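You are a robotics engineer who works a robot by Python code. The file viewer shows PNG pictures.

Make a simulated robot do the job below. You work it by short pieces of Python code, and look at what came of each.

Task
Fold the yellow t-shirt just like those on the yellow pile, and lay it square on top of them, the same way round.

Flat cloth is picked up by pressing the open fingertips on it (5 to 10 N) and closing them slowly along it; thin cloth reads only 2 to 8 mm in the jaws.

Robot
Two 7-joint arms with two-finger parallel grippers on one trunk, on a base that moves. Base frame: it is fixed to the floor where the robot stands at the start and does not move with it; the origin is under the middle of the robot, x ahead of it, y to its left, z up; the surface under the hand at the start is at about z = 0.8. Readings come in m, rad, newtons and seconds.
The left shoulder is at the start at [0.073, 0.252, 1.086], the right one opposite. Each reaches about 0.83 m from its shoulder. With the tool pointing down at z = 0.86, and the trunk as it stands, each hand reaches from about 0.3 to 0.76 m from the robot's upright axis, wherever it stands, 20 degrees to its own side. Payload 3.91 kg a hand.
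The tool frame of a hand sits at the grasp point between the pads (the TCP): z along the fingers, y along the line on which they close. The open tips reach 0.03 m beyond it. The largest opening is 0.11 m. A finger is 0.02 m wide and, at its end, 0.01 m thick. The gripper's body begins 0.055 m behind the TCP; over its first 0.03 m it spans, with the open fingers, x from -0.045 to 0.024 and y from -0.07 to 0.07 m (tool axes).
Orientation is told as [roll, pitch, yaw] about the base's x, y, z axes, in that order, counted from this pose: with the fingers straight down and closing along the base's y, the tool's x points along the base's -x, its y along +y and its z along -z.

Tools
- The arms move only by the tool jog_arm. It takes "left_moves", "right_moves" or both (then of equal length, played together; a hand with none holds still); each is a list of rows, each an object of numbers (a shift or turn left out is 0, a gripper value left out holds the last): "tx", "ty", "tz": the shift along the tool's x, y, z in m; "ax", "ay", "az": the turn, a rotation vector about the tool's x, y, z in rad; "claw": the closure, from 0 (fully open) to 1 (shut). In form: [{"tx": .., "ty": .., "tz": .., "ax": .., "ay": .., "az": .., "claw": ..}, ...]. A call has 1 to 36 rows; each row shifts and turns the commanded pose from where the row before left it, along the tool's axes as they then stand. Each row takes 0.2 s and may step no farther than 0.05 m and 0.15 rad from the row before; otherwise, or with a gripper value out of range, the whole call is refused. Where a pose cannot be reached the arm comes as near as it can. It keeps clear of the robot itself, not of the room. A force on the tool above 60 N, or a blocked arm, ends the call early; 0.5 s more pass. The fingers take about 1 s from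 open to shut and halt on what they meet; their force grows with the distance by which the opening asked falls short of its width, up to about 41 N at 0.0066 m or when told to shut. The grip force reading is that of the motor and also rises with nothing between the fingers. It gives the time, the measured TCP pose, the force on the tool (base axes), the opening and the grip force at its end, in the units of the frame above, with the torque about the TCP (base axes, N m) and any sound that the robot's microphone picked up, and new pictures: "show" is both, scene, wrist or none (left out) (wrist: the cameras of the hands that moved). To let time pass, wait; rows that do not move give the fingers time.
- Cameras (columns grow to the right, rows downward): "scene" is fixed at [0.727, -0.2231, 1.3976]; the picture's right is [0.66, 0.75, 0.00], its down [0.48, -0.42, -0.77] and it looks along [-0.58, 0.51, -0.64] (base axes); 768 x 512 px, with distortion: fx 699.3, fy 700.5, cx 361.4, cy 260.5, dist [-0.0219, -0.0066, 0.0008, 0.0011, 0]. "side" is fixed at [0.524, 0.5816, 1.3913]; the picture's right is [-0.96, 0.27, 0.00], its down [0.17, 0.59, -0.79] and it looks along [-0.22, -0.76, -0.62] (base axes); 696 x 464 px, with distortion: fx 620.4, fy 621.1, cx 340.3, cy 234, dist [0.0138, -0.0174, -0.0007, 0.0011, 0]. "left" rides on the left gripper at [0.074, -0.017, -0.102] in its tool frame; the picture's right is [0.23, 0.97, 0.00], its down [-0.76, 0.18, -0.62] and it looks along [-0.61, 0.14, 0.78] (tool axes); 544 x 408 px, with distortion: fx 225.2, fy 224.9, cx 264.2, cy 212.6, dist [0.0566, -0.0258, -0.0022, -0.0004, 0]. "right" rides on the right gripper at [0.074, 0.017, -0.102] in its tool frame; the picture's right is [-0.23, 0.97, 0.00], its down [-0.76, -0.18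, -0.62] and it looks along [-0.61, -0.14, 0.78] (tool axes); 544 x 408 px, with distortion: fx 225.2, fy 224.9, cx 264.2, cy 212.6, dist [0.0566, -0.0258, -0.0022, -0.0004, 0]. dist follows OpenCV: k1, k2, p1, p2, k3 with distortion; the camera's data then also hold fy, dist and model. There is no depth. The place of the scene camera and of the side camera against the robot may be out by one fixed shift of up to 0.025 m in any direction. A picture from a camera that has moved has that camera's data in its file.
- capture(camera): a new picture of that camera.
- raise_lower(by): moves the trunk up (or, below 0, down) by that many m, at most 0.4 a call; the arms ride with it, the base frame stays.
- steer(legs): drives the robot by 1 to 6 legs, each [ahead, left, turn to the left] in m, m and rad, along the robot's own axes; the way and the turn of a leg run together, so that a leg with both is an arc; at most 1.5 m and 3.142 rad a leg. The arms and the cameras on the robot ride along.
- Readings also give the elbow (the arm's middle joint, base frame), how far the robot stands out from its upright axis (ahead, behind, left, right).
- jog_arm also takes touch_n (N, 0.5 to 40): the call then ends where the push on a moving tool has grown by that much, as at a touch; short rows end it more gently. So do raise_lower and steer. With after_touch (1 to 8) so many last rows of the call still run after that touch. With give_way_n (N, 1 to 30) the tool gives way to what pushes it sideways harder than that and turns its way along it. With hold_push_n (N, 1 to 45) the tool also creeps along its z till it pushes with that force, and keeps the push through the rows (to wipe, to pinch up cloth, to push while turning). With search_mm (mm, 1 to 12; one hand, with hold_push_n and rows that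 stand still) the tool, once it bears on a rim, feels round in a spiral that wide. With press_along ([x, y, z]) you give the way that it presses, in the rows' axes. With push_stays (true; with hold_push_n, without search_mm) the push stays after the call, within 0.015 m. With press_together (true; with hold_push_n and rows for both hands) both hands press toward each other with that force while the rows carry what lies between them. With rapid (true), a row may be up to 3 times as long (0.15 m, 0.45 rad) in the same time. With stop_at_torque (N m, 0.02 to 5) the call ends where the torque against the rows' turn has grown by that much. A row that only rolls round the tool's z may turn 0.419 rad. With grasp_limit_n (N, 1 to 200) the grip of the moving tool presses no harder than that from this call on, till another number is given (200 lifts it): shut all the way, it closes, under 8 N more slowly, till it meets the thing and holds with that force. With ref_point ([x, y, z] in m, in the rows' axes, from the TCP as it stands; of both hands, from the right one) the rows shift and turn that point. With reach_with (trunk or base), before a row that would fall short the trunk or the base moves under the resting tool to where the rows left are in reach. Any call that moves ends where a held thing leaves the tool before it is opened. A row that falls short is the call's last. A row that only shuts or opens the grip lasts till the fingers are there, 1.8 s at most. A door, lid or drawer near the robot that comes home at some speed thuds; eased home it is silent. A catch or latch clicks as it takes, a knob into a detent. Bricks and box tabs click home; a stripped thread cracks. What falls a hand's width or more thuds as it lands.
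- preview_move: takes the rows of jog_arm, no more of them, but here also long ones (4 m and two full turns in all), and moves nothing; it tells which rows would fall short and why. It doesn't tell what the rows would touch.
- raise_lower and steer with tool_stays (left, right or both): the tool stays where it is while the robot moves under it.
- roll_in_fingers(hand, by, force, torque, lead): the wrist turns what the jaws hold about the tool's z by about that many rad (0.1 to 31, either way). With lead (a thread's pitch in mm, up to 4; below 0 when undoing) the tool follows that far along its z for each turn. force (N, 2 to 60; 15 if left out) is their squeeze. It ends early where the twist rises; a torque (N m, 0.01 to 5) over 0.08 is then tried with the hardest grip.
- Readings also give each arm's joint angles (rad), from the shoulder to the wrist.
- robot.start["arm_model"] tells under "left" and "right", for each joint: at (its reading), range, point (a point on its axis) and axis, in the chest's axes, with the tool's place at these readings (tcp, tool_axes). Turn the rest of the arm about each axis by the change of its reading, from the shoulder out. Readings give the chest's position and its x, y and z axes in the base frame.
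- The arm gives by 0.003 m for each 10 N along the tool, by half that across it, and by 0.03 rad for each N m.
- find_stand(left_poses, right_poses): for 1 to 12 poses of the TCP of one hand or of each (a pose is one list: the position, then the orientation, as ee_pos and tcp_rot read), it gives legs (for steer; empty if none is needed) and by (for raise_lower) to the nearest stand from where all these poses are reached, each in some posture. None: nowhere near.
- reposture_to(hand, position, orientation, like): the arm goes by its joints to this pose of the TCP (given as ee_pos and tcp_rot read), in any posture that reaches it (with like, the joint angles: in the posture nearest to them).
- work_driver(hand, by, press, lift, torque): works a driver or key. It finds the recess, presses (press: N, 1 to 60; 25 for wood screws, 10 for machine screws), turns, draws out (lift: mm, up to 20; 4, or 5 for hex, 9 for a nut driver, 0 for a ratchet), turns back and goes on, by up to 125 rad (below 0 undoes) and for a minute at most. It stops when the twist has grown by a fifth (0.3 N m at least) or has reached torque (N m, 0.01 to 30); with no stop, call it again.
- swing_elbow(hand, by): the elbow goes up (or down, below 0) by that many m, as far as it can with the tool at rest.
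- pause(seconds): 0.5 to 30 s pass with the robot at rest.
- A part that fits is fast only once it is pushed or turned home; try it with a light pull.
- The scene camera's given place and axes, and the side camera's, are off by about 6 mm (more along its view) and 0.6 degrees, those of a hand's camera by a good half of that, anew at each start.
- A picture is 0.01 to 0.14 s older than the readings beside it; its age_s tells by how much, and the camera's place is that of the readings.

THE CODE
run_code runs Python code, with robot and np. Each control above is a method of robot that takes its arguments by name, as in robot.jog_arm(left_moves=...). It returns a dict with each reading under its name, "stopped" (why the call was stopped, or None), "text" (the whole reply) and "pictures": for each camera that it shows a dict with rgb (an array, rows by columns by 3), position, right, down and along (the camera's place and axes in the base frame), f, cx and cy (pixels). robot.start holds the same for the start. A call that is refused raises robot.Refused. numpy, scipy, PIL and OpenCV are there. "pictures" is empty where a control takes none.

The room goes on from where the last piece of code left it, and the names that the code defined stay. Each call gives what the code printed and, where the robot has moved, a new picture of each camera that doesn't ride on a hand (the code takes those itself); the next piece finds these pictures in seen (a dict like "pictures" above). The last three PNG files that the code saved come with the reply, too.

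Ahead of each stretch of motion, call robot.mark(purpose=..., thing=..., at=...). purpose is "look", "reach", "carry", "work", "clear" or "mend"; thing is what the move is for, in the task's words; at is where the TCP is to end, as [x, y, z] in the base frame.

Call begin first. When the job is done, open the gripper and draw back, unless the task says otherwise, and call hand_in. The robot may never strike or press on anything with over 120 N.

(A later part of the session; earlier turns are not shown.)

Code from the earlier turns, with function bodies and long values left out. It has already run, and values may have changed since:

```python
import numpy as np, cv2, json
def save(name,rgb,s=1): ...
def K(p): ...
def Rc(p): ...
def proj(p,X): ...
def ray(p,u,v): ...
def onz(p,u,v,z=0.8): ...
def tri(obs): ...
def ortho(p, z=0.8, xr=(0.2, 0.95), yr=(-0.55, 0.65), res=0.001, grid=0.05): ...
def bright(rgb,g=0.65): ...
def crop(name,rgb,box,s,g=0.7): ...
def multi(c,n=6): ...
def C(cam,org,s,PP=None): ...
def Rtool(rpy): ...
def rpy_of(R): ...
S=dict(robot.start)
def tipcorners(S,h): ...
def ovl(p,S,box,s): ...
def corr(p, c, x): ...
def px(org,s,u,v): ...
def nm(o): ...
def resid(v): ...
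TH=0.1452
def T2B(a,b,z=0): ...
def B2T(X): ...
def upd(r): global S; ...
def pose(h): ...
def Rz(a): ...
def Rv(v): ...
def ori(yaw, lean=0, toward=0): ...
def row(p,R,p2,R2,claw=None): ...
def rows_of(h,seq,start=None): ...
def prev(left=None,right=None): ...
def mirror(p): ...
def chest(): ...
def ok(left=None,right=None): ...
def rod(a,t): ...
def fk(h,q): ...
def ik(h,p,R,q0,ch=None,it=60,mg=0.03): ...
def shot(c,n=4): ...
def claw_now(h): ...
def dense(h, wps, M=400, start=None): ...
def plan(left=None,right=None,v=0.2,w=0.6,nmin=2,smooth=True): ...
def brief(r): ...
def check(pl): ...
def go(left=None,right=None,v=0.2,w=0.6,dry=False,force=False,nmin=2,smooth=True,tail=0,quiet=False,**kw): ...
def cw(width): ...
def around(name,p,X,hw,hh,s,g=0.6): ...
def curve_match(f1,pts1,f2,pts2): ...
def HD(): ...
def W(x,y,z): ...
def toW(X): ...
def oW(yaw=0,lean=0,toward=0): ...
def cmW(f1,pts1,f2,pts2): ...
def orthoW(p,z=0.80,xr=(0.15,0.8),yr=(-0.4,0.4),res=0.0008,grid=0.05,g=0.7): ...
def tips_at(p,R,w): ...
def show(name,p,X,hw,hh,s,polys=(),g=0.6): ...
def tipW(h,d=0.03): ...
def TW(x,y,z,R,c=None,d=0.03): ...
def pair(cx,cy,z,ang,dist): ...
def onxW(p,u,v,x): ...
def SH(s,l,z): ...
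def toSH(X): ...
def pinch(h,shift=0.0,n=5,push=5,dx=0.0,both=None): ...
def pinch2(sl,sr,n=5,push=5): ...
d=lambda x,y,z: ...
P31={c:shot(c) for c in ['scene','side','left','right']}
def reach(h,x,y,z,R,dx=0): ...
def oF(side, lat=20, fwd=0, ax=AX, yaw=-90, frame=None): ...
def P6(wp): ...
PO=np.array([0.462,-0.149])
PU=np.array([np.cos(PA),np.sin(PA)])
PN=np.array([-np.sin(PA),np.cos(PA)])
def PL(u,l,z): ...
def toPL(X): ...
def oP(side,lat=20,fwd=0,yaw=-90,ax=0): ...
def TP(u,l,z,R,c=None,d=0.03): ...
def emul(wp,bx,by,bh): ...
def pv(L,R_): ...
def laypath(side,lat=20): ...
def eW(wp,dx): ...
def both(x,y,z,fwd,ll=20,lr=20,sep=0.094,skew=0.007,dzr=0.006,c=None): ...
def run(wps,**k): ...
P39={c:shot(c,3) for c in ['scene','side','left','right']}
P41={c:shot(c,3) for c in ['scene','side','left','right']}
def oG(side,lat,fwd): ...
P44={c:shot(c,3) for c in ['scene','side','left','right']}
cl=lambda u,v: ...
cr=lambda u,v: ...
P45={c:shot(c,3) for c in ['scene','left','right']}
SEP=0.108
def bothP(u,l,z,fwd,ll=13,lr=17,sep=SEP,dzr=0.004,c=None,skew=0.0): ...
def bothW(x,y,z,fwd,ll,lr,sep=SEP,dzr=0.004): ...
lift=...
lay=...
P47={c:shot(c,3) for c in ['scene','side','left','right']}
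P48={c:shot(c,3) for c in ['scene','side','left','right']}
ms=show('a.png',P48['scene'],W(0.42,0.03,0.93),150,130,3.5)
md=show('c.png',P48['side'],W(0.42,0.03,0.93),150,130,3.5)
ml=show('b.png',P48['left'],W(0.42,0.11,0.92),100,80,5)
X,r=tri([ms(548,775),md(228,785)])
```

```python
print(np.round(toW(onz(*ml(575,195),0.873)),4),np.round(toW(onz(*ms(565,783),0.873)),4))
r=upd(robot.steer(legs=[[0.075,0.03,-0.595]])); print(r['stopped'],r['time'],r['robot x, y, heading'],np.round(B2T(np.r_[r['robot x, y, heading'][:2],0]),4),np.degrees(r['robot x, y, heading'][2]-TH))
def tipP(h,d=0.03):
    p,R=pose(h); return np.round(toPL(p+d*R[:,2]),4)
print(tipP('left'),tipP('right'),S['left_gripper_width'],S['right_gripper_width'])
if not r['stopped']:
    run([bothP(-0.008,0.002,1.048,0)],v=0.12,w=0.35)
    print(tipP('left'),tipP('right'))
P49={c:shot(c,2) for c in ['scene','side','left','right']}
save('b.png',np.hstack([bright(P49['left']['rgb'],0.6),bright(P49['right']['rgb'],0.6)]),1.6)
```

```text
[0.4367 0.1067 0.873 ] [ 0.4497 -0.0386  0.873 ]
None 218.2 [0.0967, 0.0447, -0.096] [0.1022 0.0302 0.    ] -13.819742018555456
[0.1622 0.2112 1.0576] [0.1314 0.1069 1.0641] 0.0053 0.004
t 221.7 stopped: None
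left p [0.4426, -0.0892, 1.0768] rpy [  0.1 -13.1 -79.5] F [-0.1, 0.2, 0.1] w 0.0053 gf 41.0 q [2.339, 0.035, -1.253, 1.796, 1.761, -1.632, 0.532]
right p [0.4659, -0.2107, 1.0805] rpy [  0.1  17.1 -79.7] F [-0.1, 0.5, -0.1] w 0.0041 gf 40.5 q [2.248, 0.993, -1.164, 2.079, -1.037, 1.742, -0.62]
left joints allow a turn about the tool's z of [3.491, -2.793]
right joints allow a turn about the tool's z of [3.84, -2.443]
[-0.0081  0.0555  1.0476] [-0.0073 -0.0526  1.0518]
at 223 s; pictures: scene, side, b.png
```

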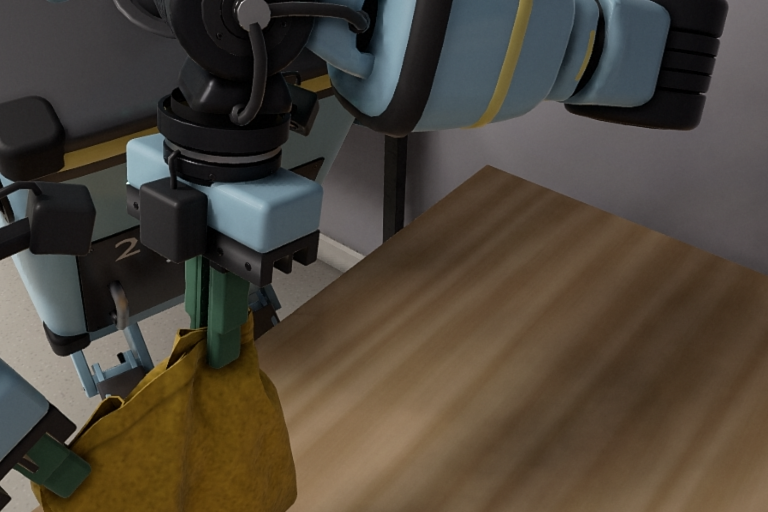

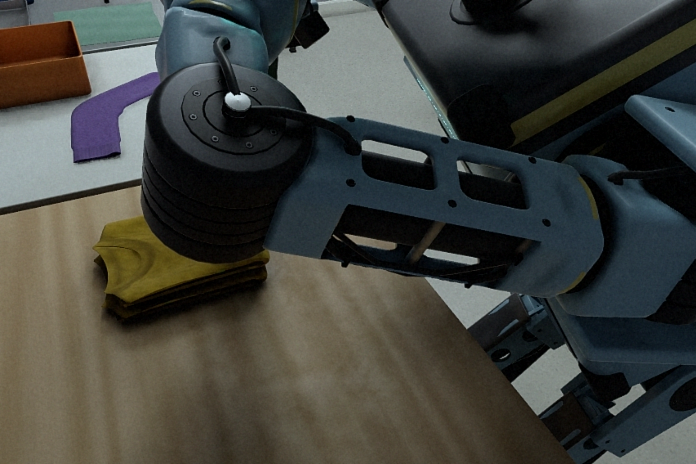

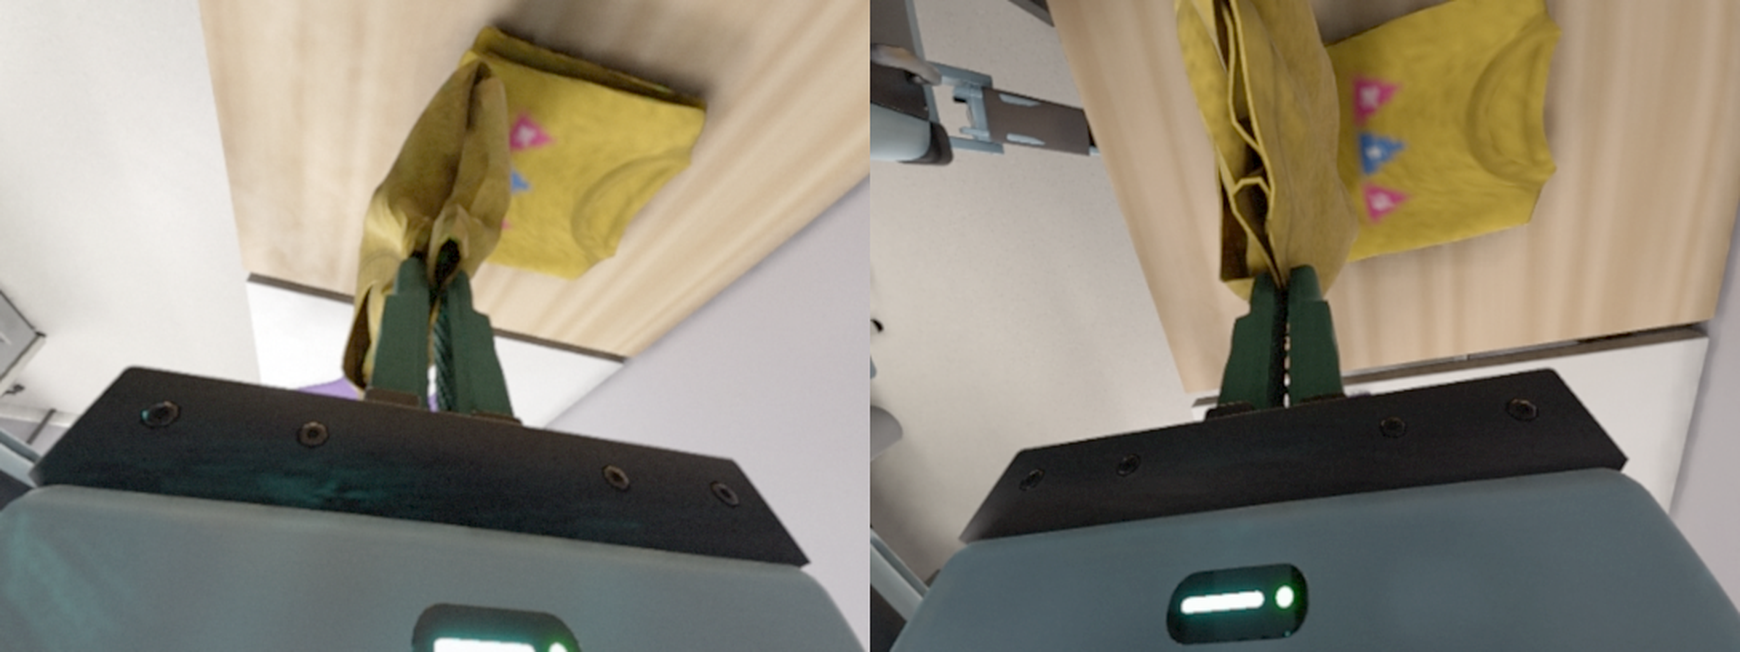

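```python
def orthoP(p,z=0.835,ur=(-0.08,0.28),lr=(-0.14,0.14),res=0.0005,grid=0.02,g=0.7,outline=True):
    xs=np.arange(ur[1],ur[0],-res); ys=np.arange(lr[1],lr[0],-res); YY,XX=np.meshgrid(ys,xs)
    Q=PO+XX.ravel()[:,None]*PU+YY.ravel()[:,None]*PN
    uv=proj(p,np.c_[Q,np.full(XX.size,z)]).astype(np.float32)
    im=np.ascontiguousarray(cv2.remap(bright(p['rgb'],g),uv[:,0].reshape(XX.shape),uv[:,1].reshape(XX.shape),cv2.INTER_CUBIC)); ov=im.copy()
    gx=np.arange(np.ceil(ur[0]/grid-1e-6)*grid,ur[1],grid); gy=np.arange(np.ceil(lr[0]/grid-1e-6)*grid,lr[1],grid)
    for x in gx: r=int(round((ur[1]-x)/res)); cv2.line(ov,(0,r),(im.shape[1],r),(0,255,255),1)
    for y in gy: c=int(round((lr[1]-y)/res)); cv2.line(ov,(c,0),(c,im.shape[0]),(0,255,255),1)
    im=cv2.addWeighted(ov,0.2,im,0.8,0)
    for x in gx: cv2.putText(im,'%.2f'%x,(2,int(round((ur[1]-x)/res))-2),0,0.4,(0,0,0),1)
    for y in gy[::2]: cv2.putText(im,'%.2f'%y,(int(round((lr[1]-y)/res))+2,12),0,0.4,(0,0,0),1)
    if outline:
        q=np.array([toPL(np.r_[x,0])[:2] for x in [(0.447,-0.067),(0.630,-0.028),(0.658,-0.059),(0.678,-0.160),(0.660,-0.198),(0.477,-0.231)]])
        cv2.polylines(im,[np.c_[(lr[1]-q[:,1])/res,(ur[1]-q[:,0])/res].astype(np.int32)],True,(255,0,0),1,cv2.LINE_AA)
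    return im
P50={c:shot(c,3) for c in ['scene','side','left','right']}
save('a.png',np.hstack([orthoP(P50['left']),orthoP(P50['right']),orthoP(P31['side'])]))
ml=show('b.png',P50['left'],PL(0.02,0.08,0.86),80,60,7)
ms=show('c.png',P50['scene'],PL(0.02,0.03,0.95),190,120,3)
```

```text
at 223 s; pictures: a.png, b.png, c.png
```

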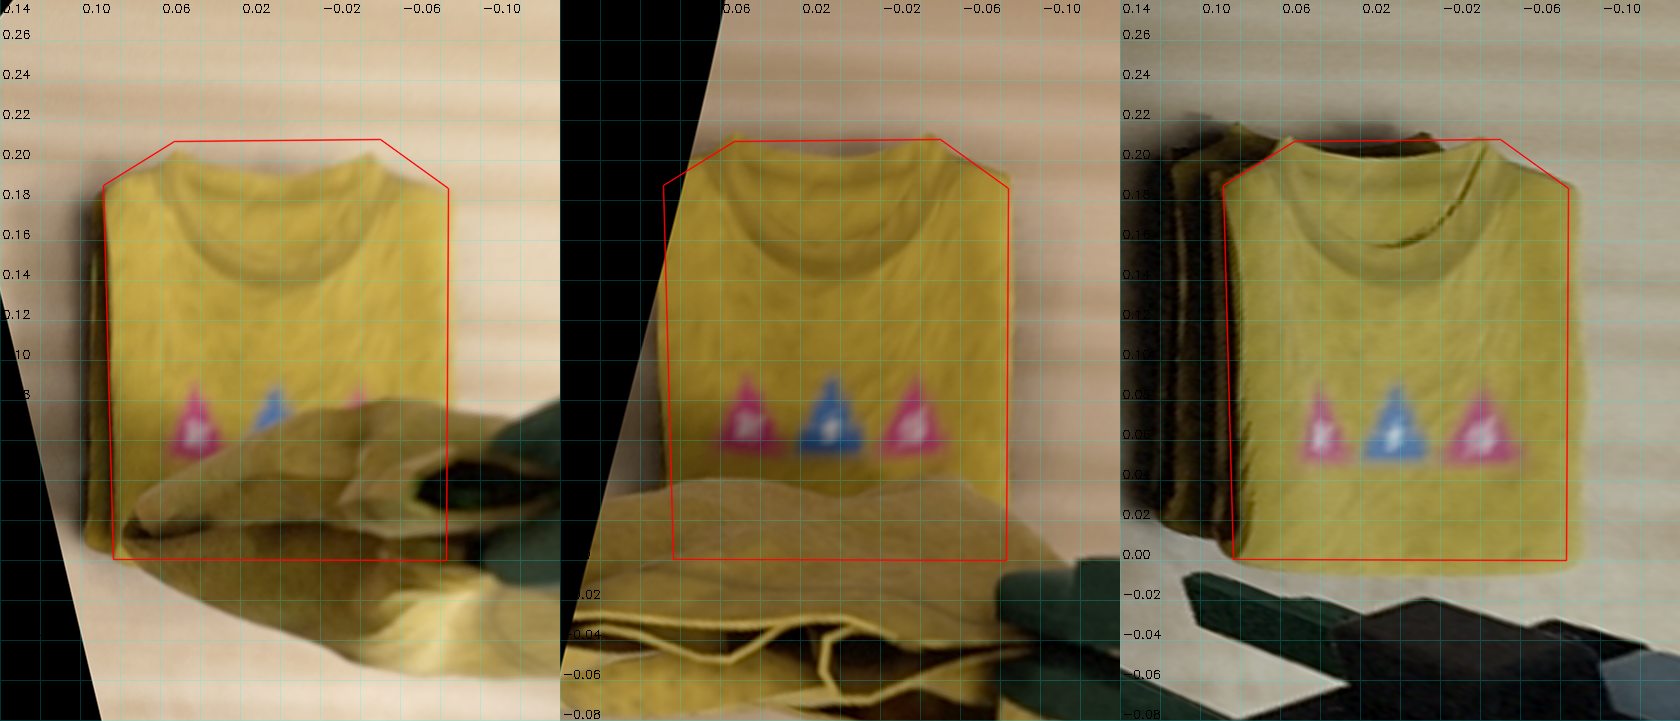

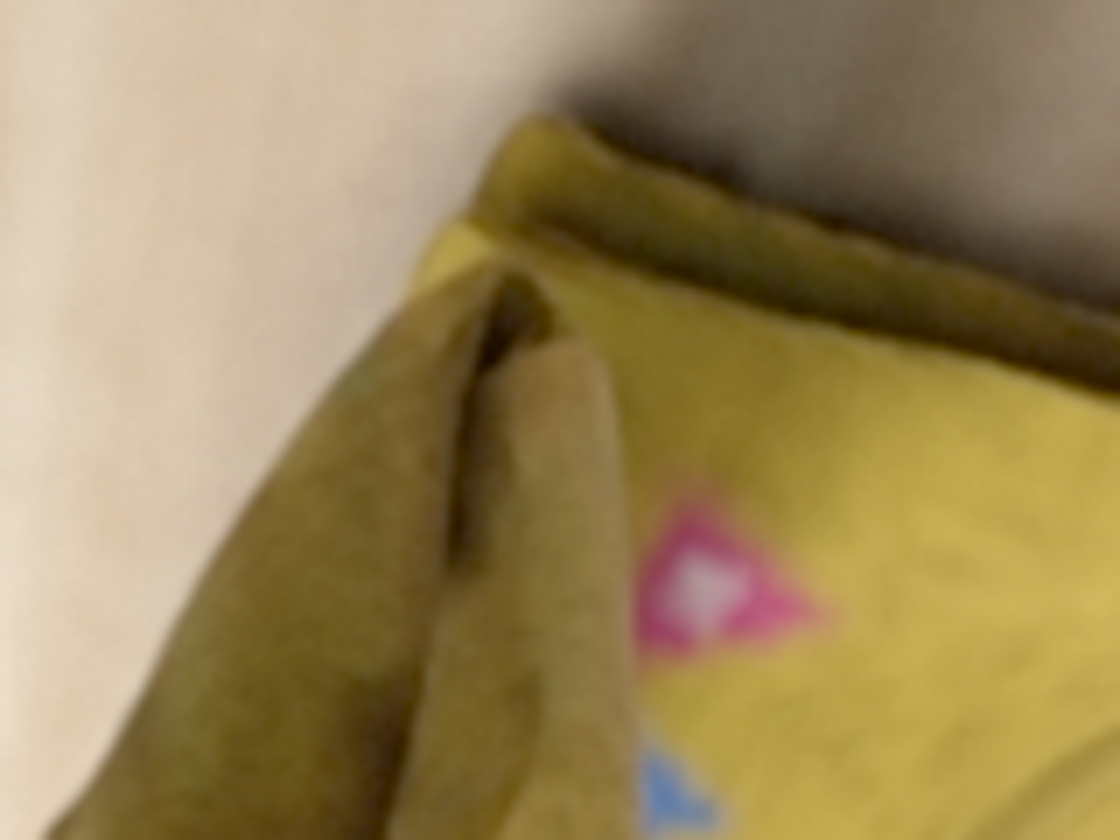

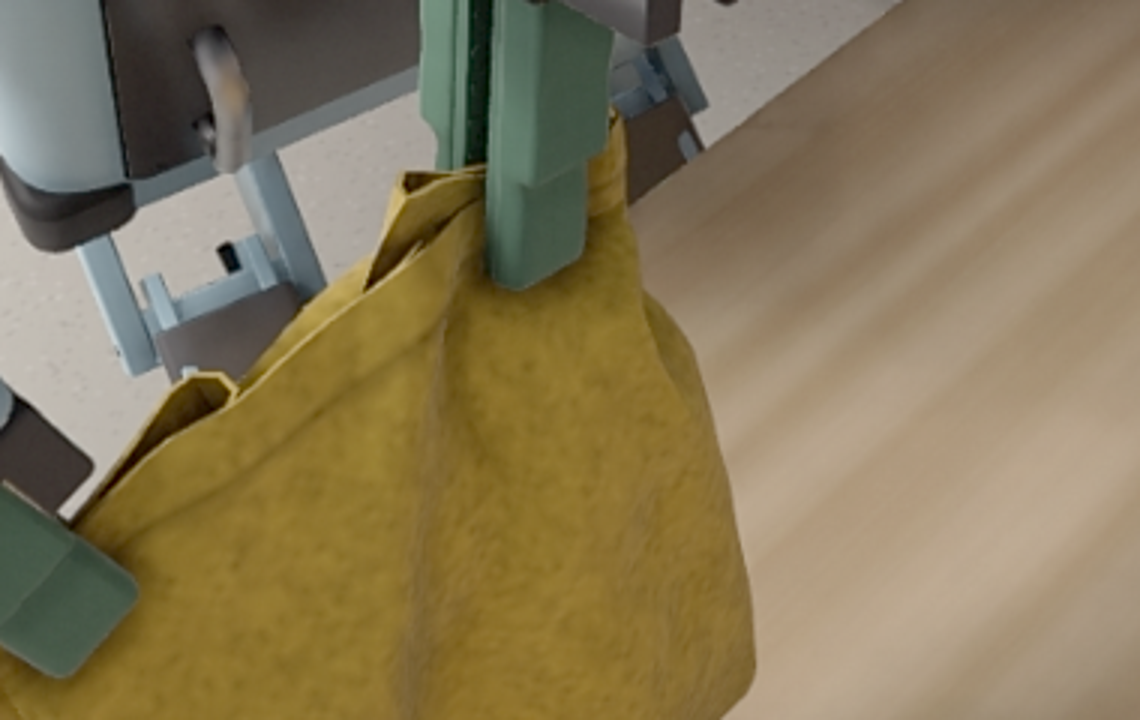

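```python
X,r=tri([ml(505,262),ms(748,695)]); print(np.round(toPL(X),4),r)
for z in (0.855,0.862,0.87): print(z,np.round(toPL(onz(*ml(505,262),z)),4),np.round(toPL(onz(*ms(748,695),z)),4))
# packet on the table before the pick, for width and centre
for P_,n_ in((P45,'45'),):
    save('a.png',np.hstack([orthoW(P44['left'],0.81,(0.26,0.56),(-0.10,0.18),0.0005,0.02),orthoW(P44['right'],0.81,(0.26,0.56),(-0.10,0.18),0.0005,0.02),orthoW(P45['scene'],0.81,(0.26,0.56),(-0.10,0.18),0.0005,0.02)]))
```

```text
[0.0098 0.0874 0.8602] [0.0027 0.0027]
0.855 [0.0084 0.0844 0.855 ] [0.0094 0.0913 0.855 ]
0.862 [0.0076 0.086  0.862 ] [0.0127 0.0884 0.862 ]
0.87 [0.0066 0.0879 0.87  ] [0.0164 0.0851 0.87  ]
at 223 s; pictures: a.png
```

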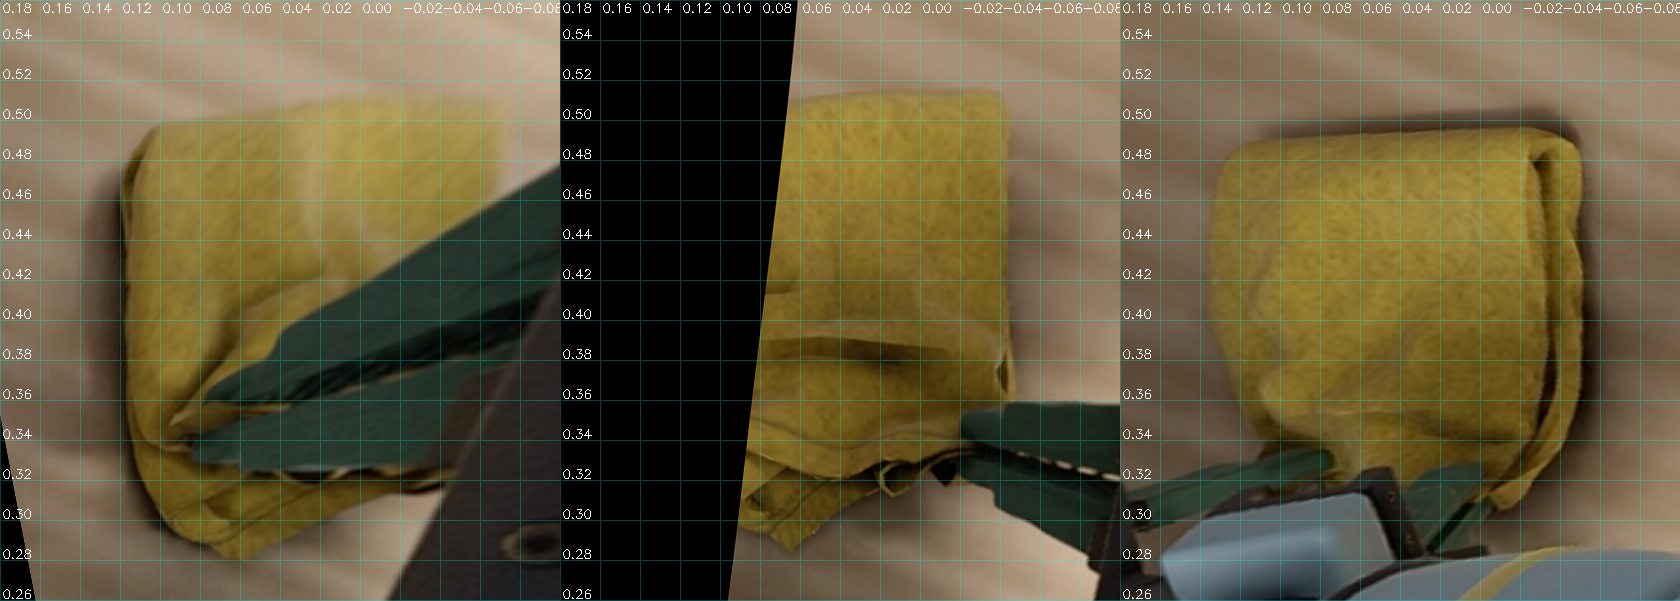

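```python
run([bothP(-0.04,-0.004,1.036,0),bothP(-0.046,-0.005,1.012,0),bothP(0.0,-0.005,1.004,-5),bothP(0.055,-0.004,0.987,-12),bothP(0.10,-0.003,0.956,-18)],v=0.075,w=0.35)
print(tipP('left'),tipP('right'))
P51={c:shot(c,3) for c in ['scene','side','left','right']}
save('b.png',np.hstack([bright(P51['left']['rgb'],0.6),bright(P51['right']['rgb'],0.6)]),1.6)
save('a.png',np.hstack([orthoP(P51['left'],0.845),orthoP(P51['right'],0.845),orthoP(P51['side'],0.845)]))
```

```text
t 226.7 stopped: None
left p [0.5588, -0.0722, 0.9837] rpy [-18.2 -12.4 -75.7] F [-0.3, 0.1, -0.1] w 0.0052 gf 41.0 q [2.07, 0.133, -1.304, 1.452, 1.801, -1.583, 0.093]
right p [0.5809, -0.1937, 0.9874] rpy [-19.   16.1 -84.9] F [-0.5, 0.3, -0.3] w 0.0041 gf 41.1 q [2.154, 0.661, -1.426, 1.51, -1.11, 1.826, -0.86]
left joints allow a turn about the tool's z of [2.967, -3.316]
right joints allow a turn about the tool's z of [4.363, -2.094]
[0.1002 0.0512 0.9559] [ 0.0998 -0.0569  0.9602]
at 227 s; pictures: scene, side, b.png, a.png
```

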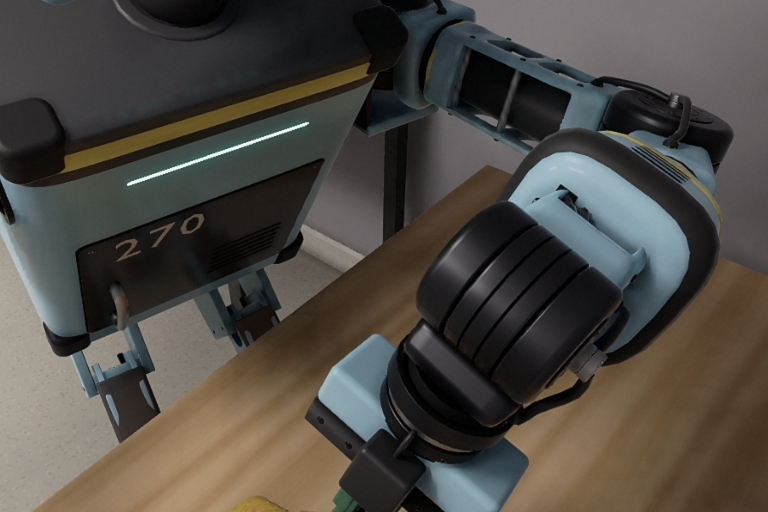

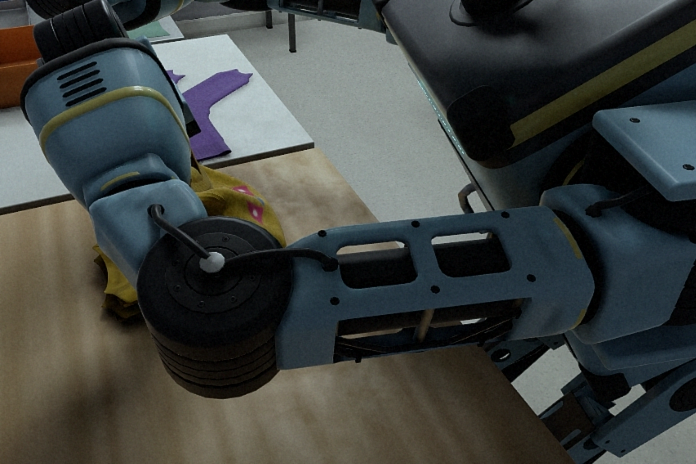

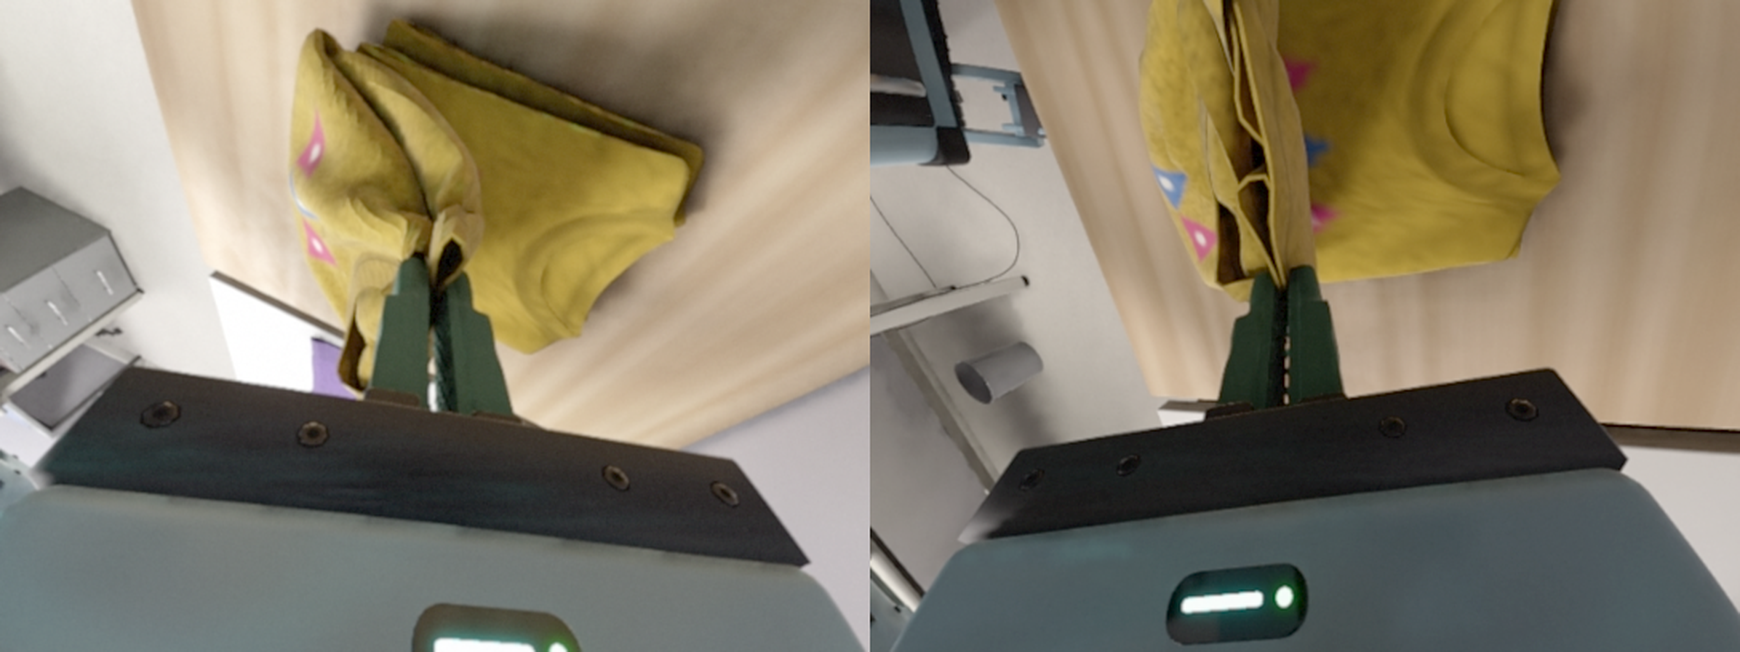

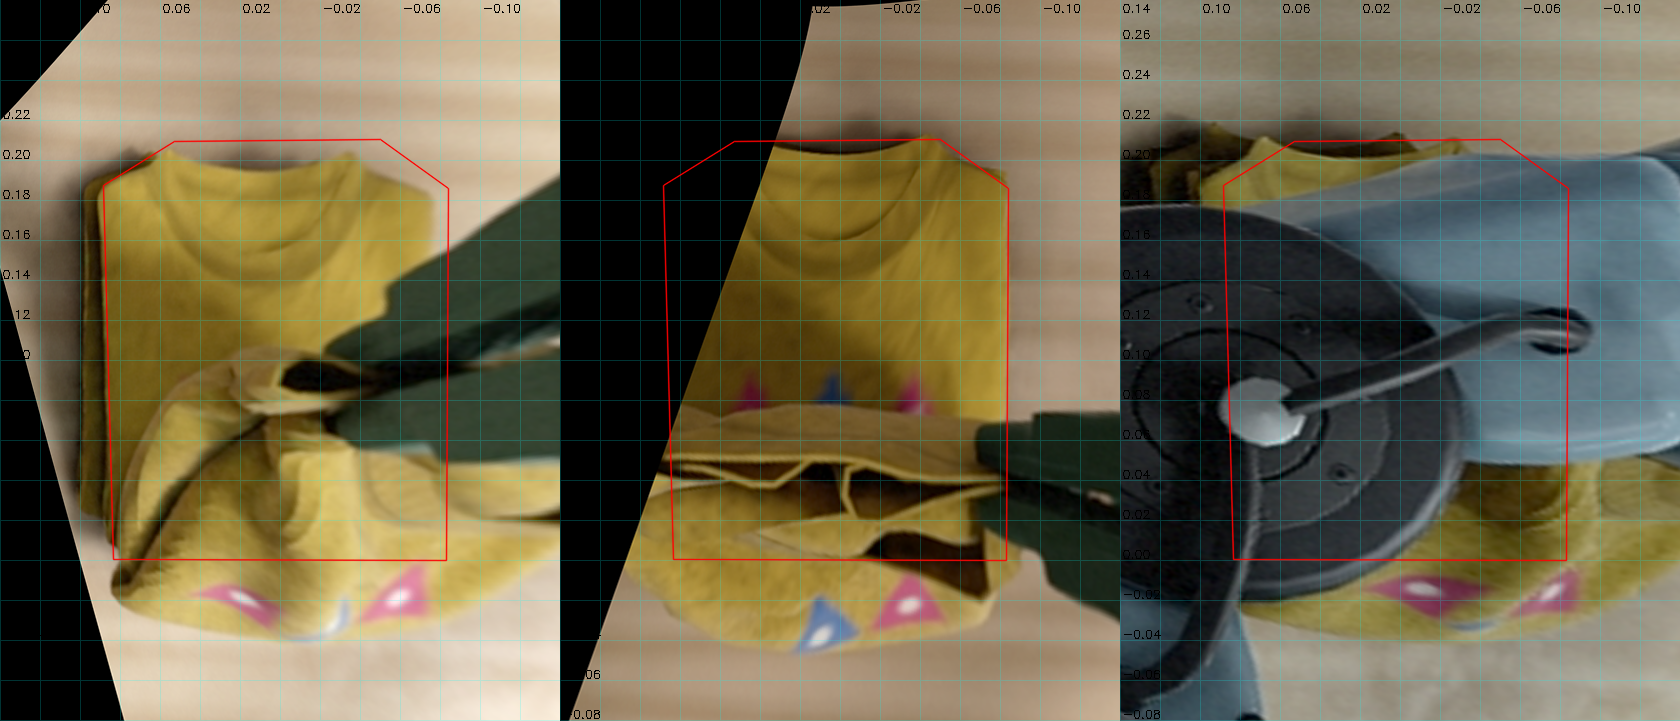

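```python
run([bothP(0.138,-0.003,0.92,-23),bothP(0.162,-0.002,0.885,-27),bothP(0.171,-0.002,0.862,-29)],v=0.055,w=0.3)
print(tipP('left'),tipP('right'))
P52={c:shot(c,3) for c in ['scene','side','left','right']}
save('b.png',np.hstack([bright(P52['left']['rgb'],0.6),bright(P52['right']['rgb'],0.6)]),1.6)
save('a.png',np.hstack([orthoP(P52['left'],0.845),orthoP(P52['right'],0.855),orthoP(P52['side'],0.845)]))
md=show('c.png',P52['side'],PL(0.09,0,0.84),130,90,5)
```

```text
t 229.8 stopped: None
left p [0.6328, -0.0575, 0.8874] rpy [-29.9 -11.1 -73. ] F [-0.2, 0.3, 0.4] w 0.0052 gf 40.5 q [1.908, 0.045, -1.312, 0.972, 1.822, -1.628, -0.297]
right p [0.6553, -0.1785, 0.8915] rpy [-29.7  15.1 -87.9] F [-0.4, 0.7, 0.1] w 0.0041 gf 40.9 q [2.054, 0.318, -1.597, 0.859, -1.141, 1.888, -1.178]
left joints allow a turn about the tool's z of [2.618, -3.316]
right joints allow a turn about the tool's z of [4.363, -1.745]
[0.1703 0.0522 0.8619] [ 0.171  -0.0553  0.8663]
at 230 s; pictures: scene, side, b.png, a.png, c.png
```

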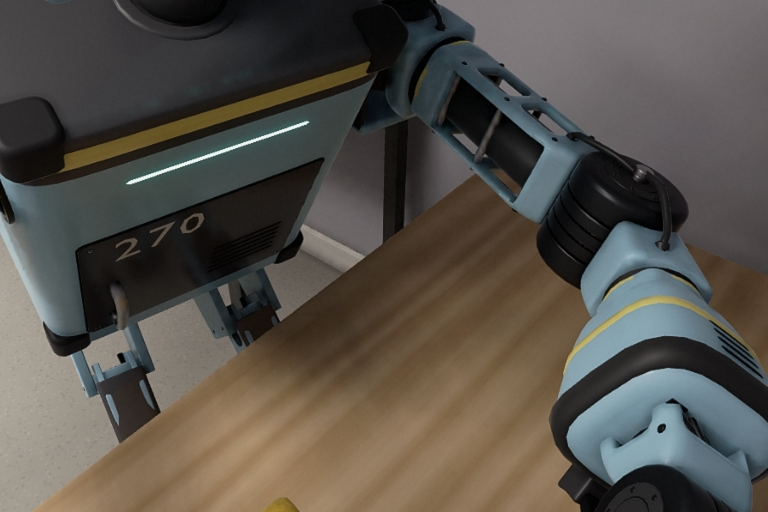

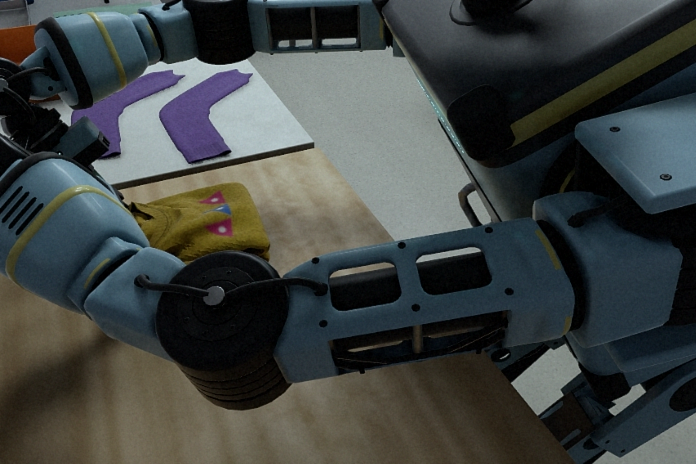

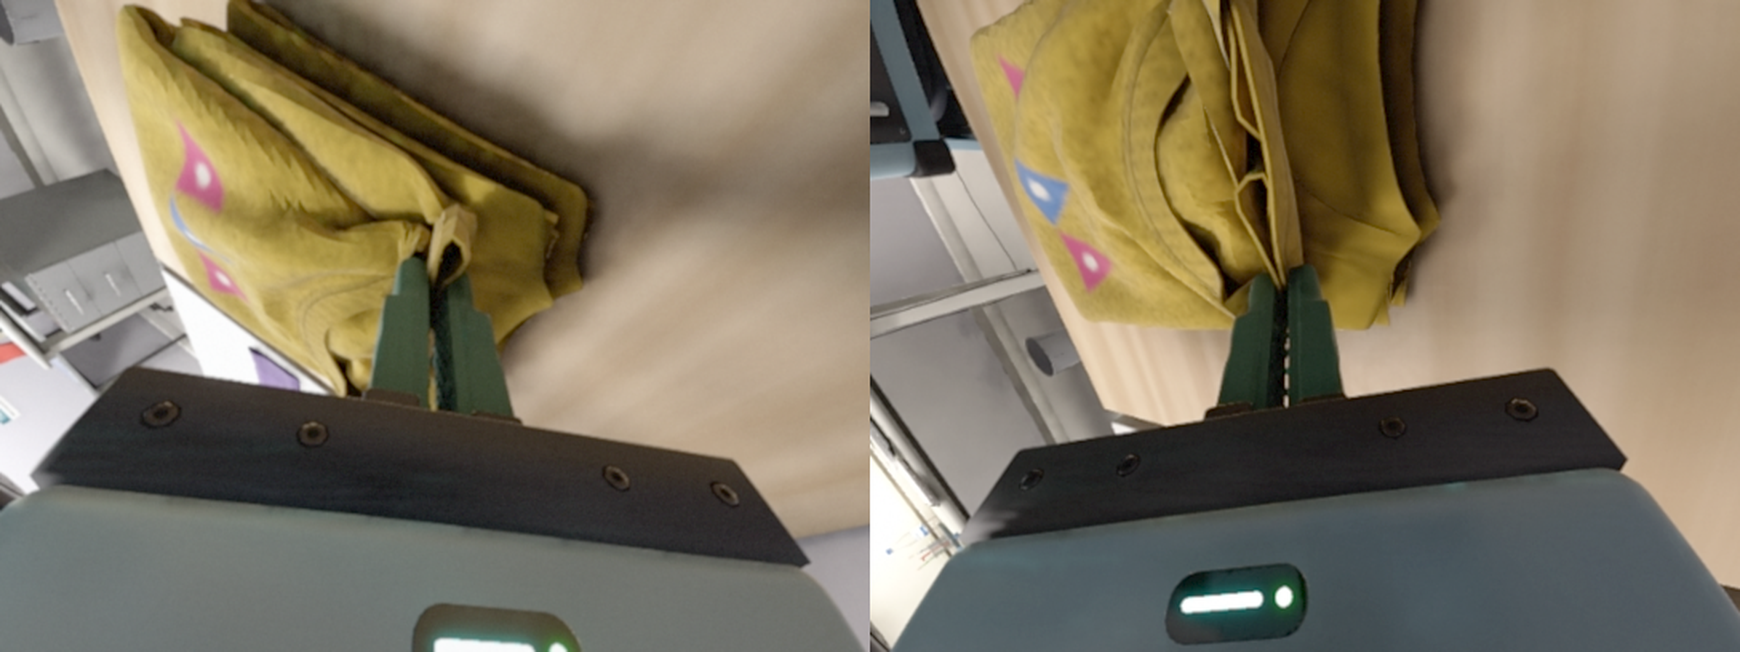

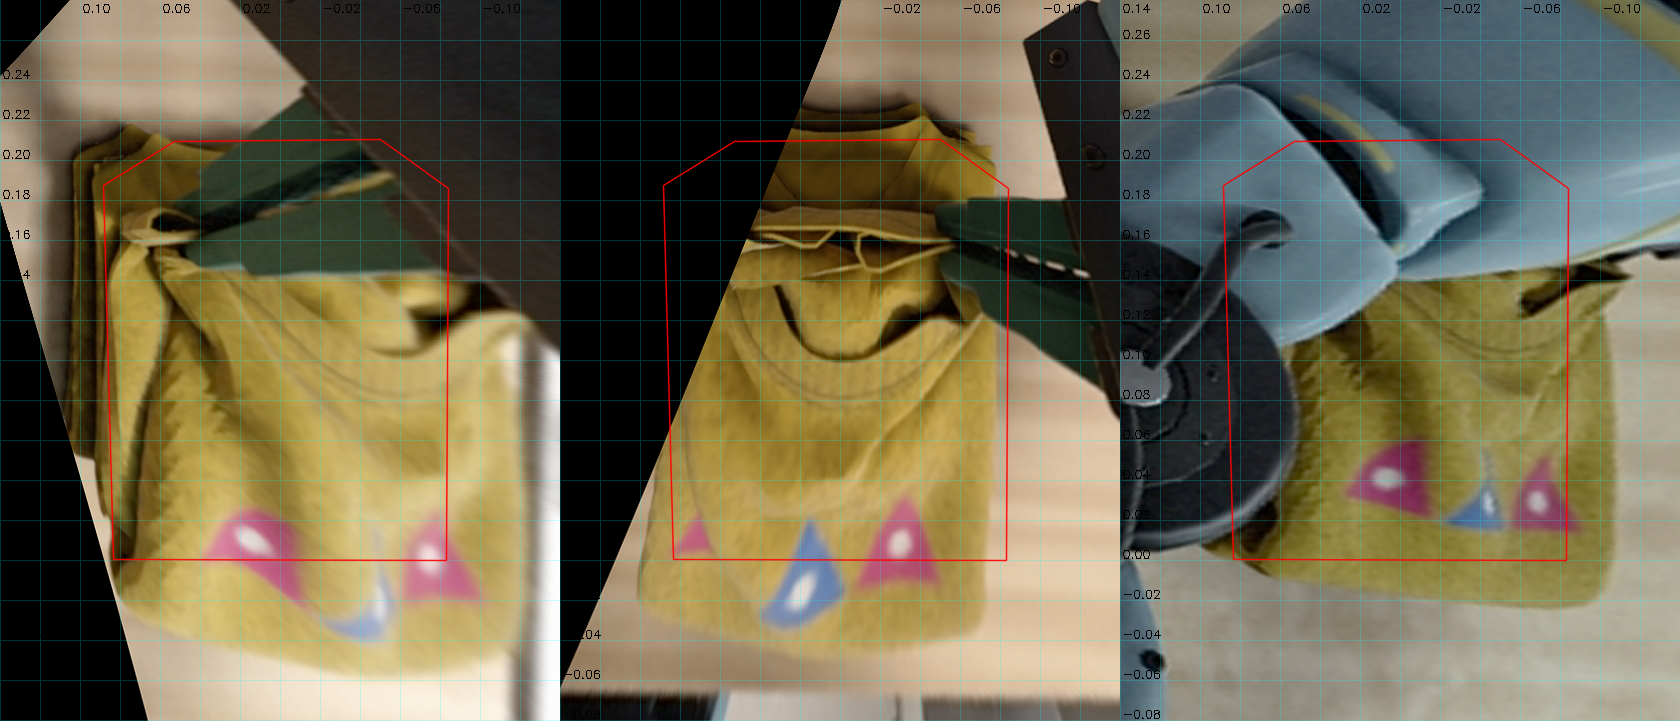

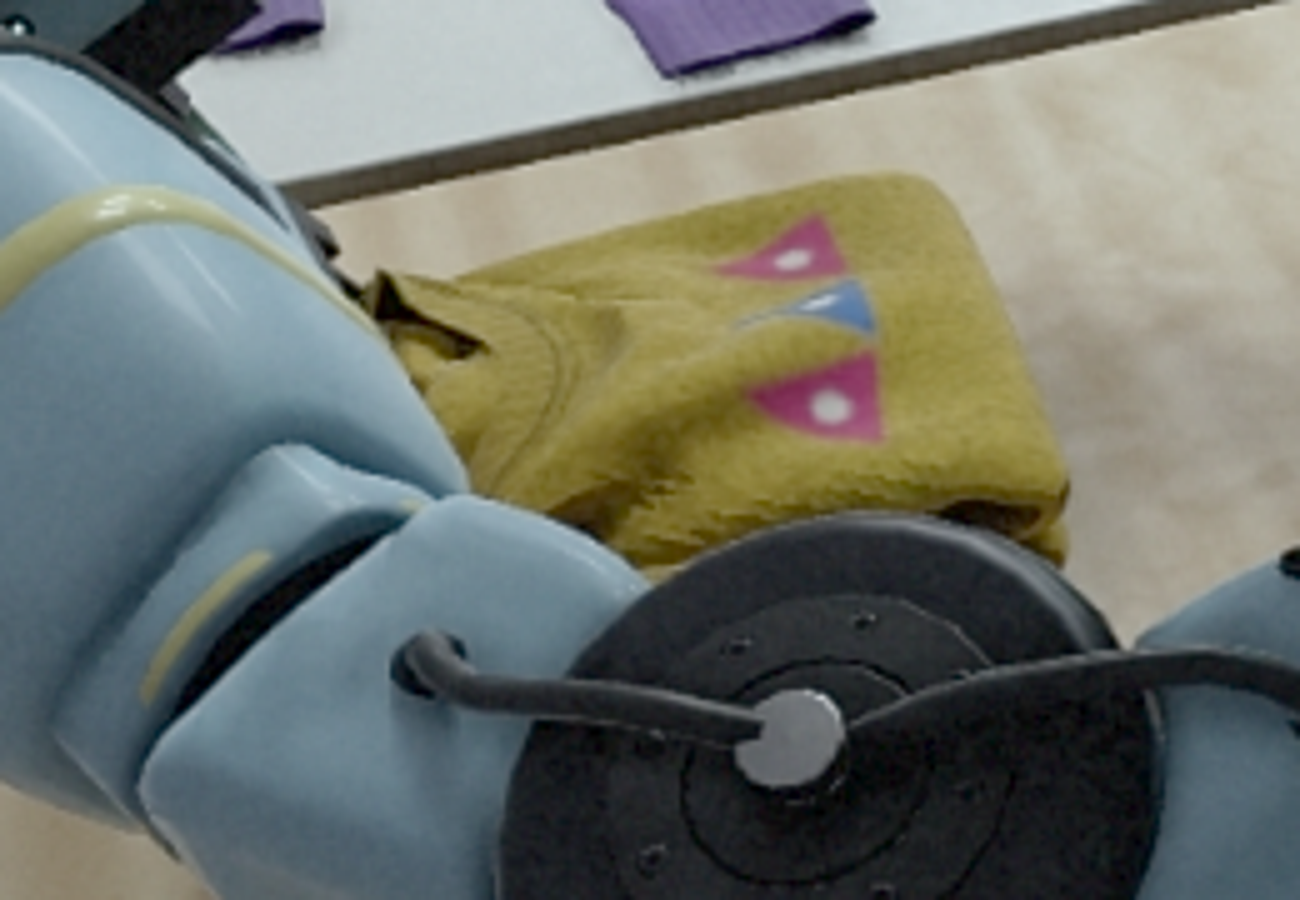

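```python
bl=lambda u,v:(P52['left'],u/1.6-0.5,v/1.6-0.5); br=lambda u,v:(P52['right'],(u-870)/1.6-0.5,v/1.6-0.5)
for n_,o in dict(pinkL=[md(832,408),bl(205,176)],blue=[md(822,305),br(1040,188)],pinkR=[md(793,260),br(1090,262),bl(218,280)],foldL=[md(1068,490),bl(128,8)],foldR=[md(925,178),br(1085,318)],neck=[md(556,380),br(1124,150)]).items():
    X,r=tri(o); print(n_,np.round(toPL(X),4),r)
print([np.round(toPL(np.r_[x,0]),3) for x in [(0.516,-0.095),(0.523,-0.135),(0.530,-0.174)]])
save('a.png',crop(None,P52['left']['rgb'],(50,0,400,260),4))
save('b.png',crop(None,P52['right']['rgb'],(40,0,390,260),4))
```

```text
pinkL [0.0485 0.0398 0.8687] [0.0012 0.0012]
blue [0.0413 0.0112 0.8824] [0.001 0.001]
pinkR [ 0.039  -0.0294  0.8715] [0.0011 0.0008 0.0012]
foldL [-0.001   0.0843  0.8546] [0.0024 0.0024]
foldR [-0.0129 -0.0658  0.8639] [0.0004 0.0004]
neck [0.1145 0.0113 0.8802] [0.0007 0.0007]
[array([0.063, 0.043, 0.   ]), array([0.063, 0.003, 0.   ]), array([ 0.062, -0.037,  0.   ])]
at 230 s; pictures: a.png, b.png
```

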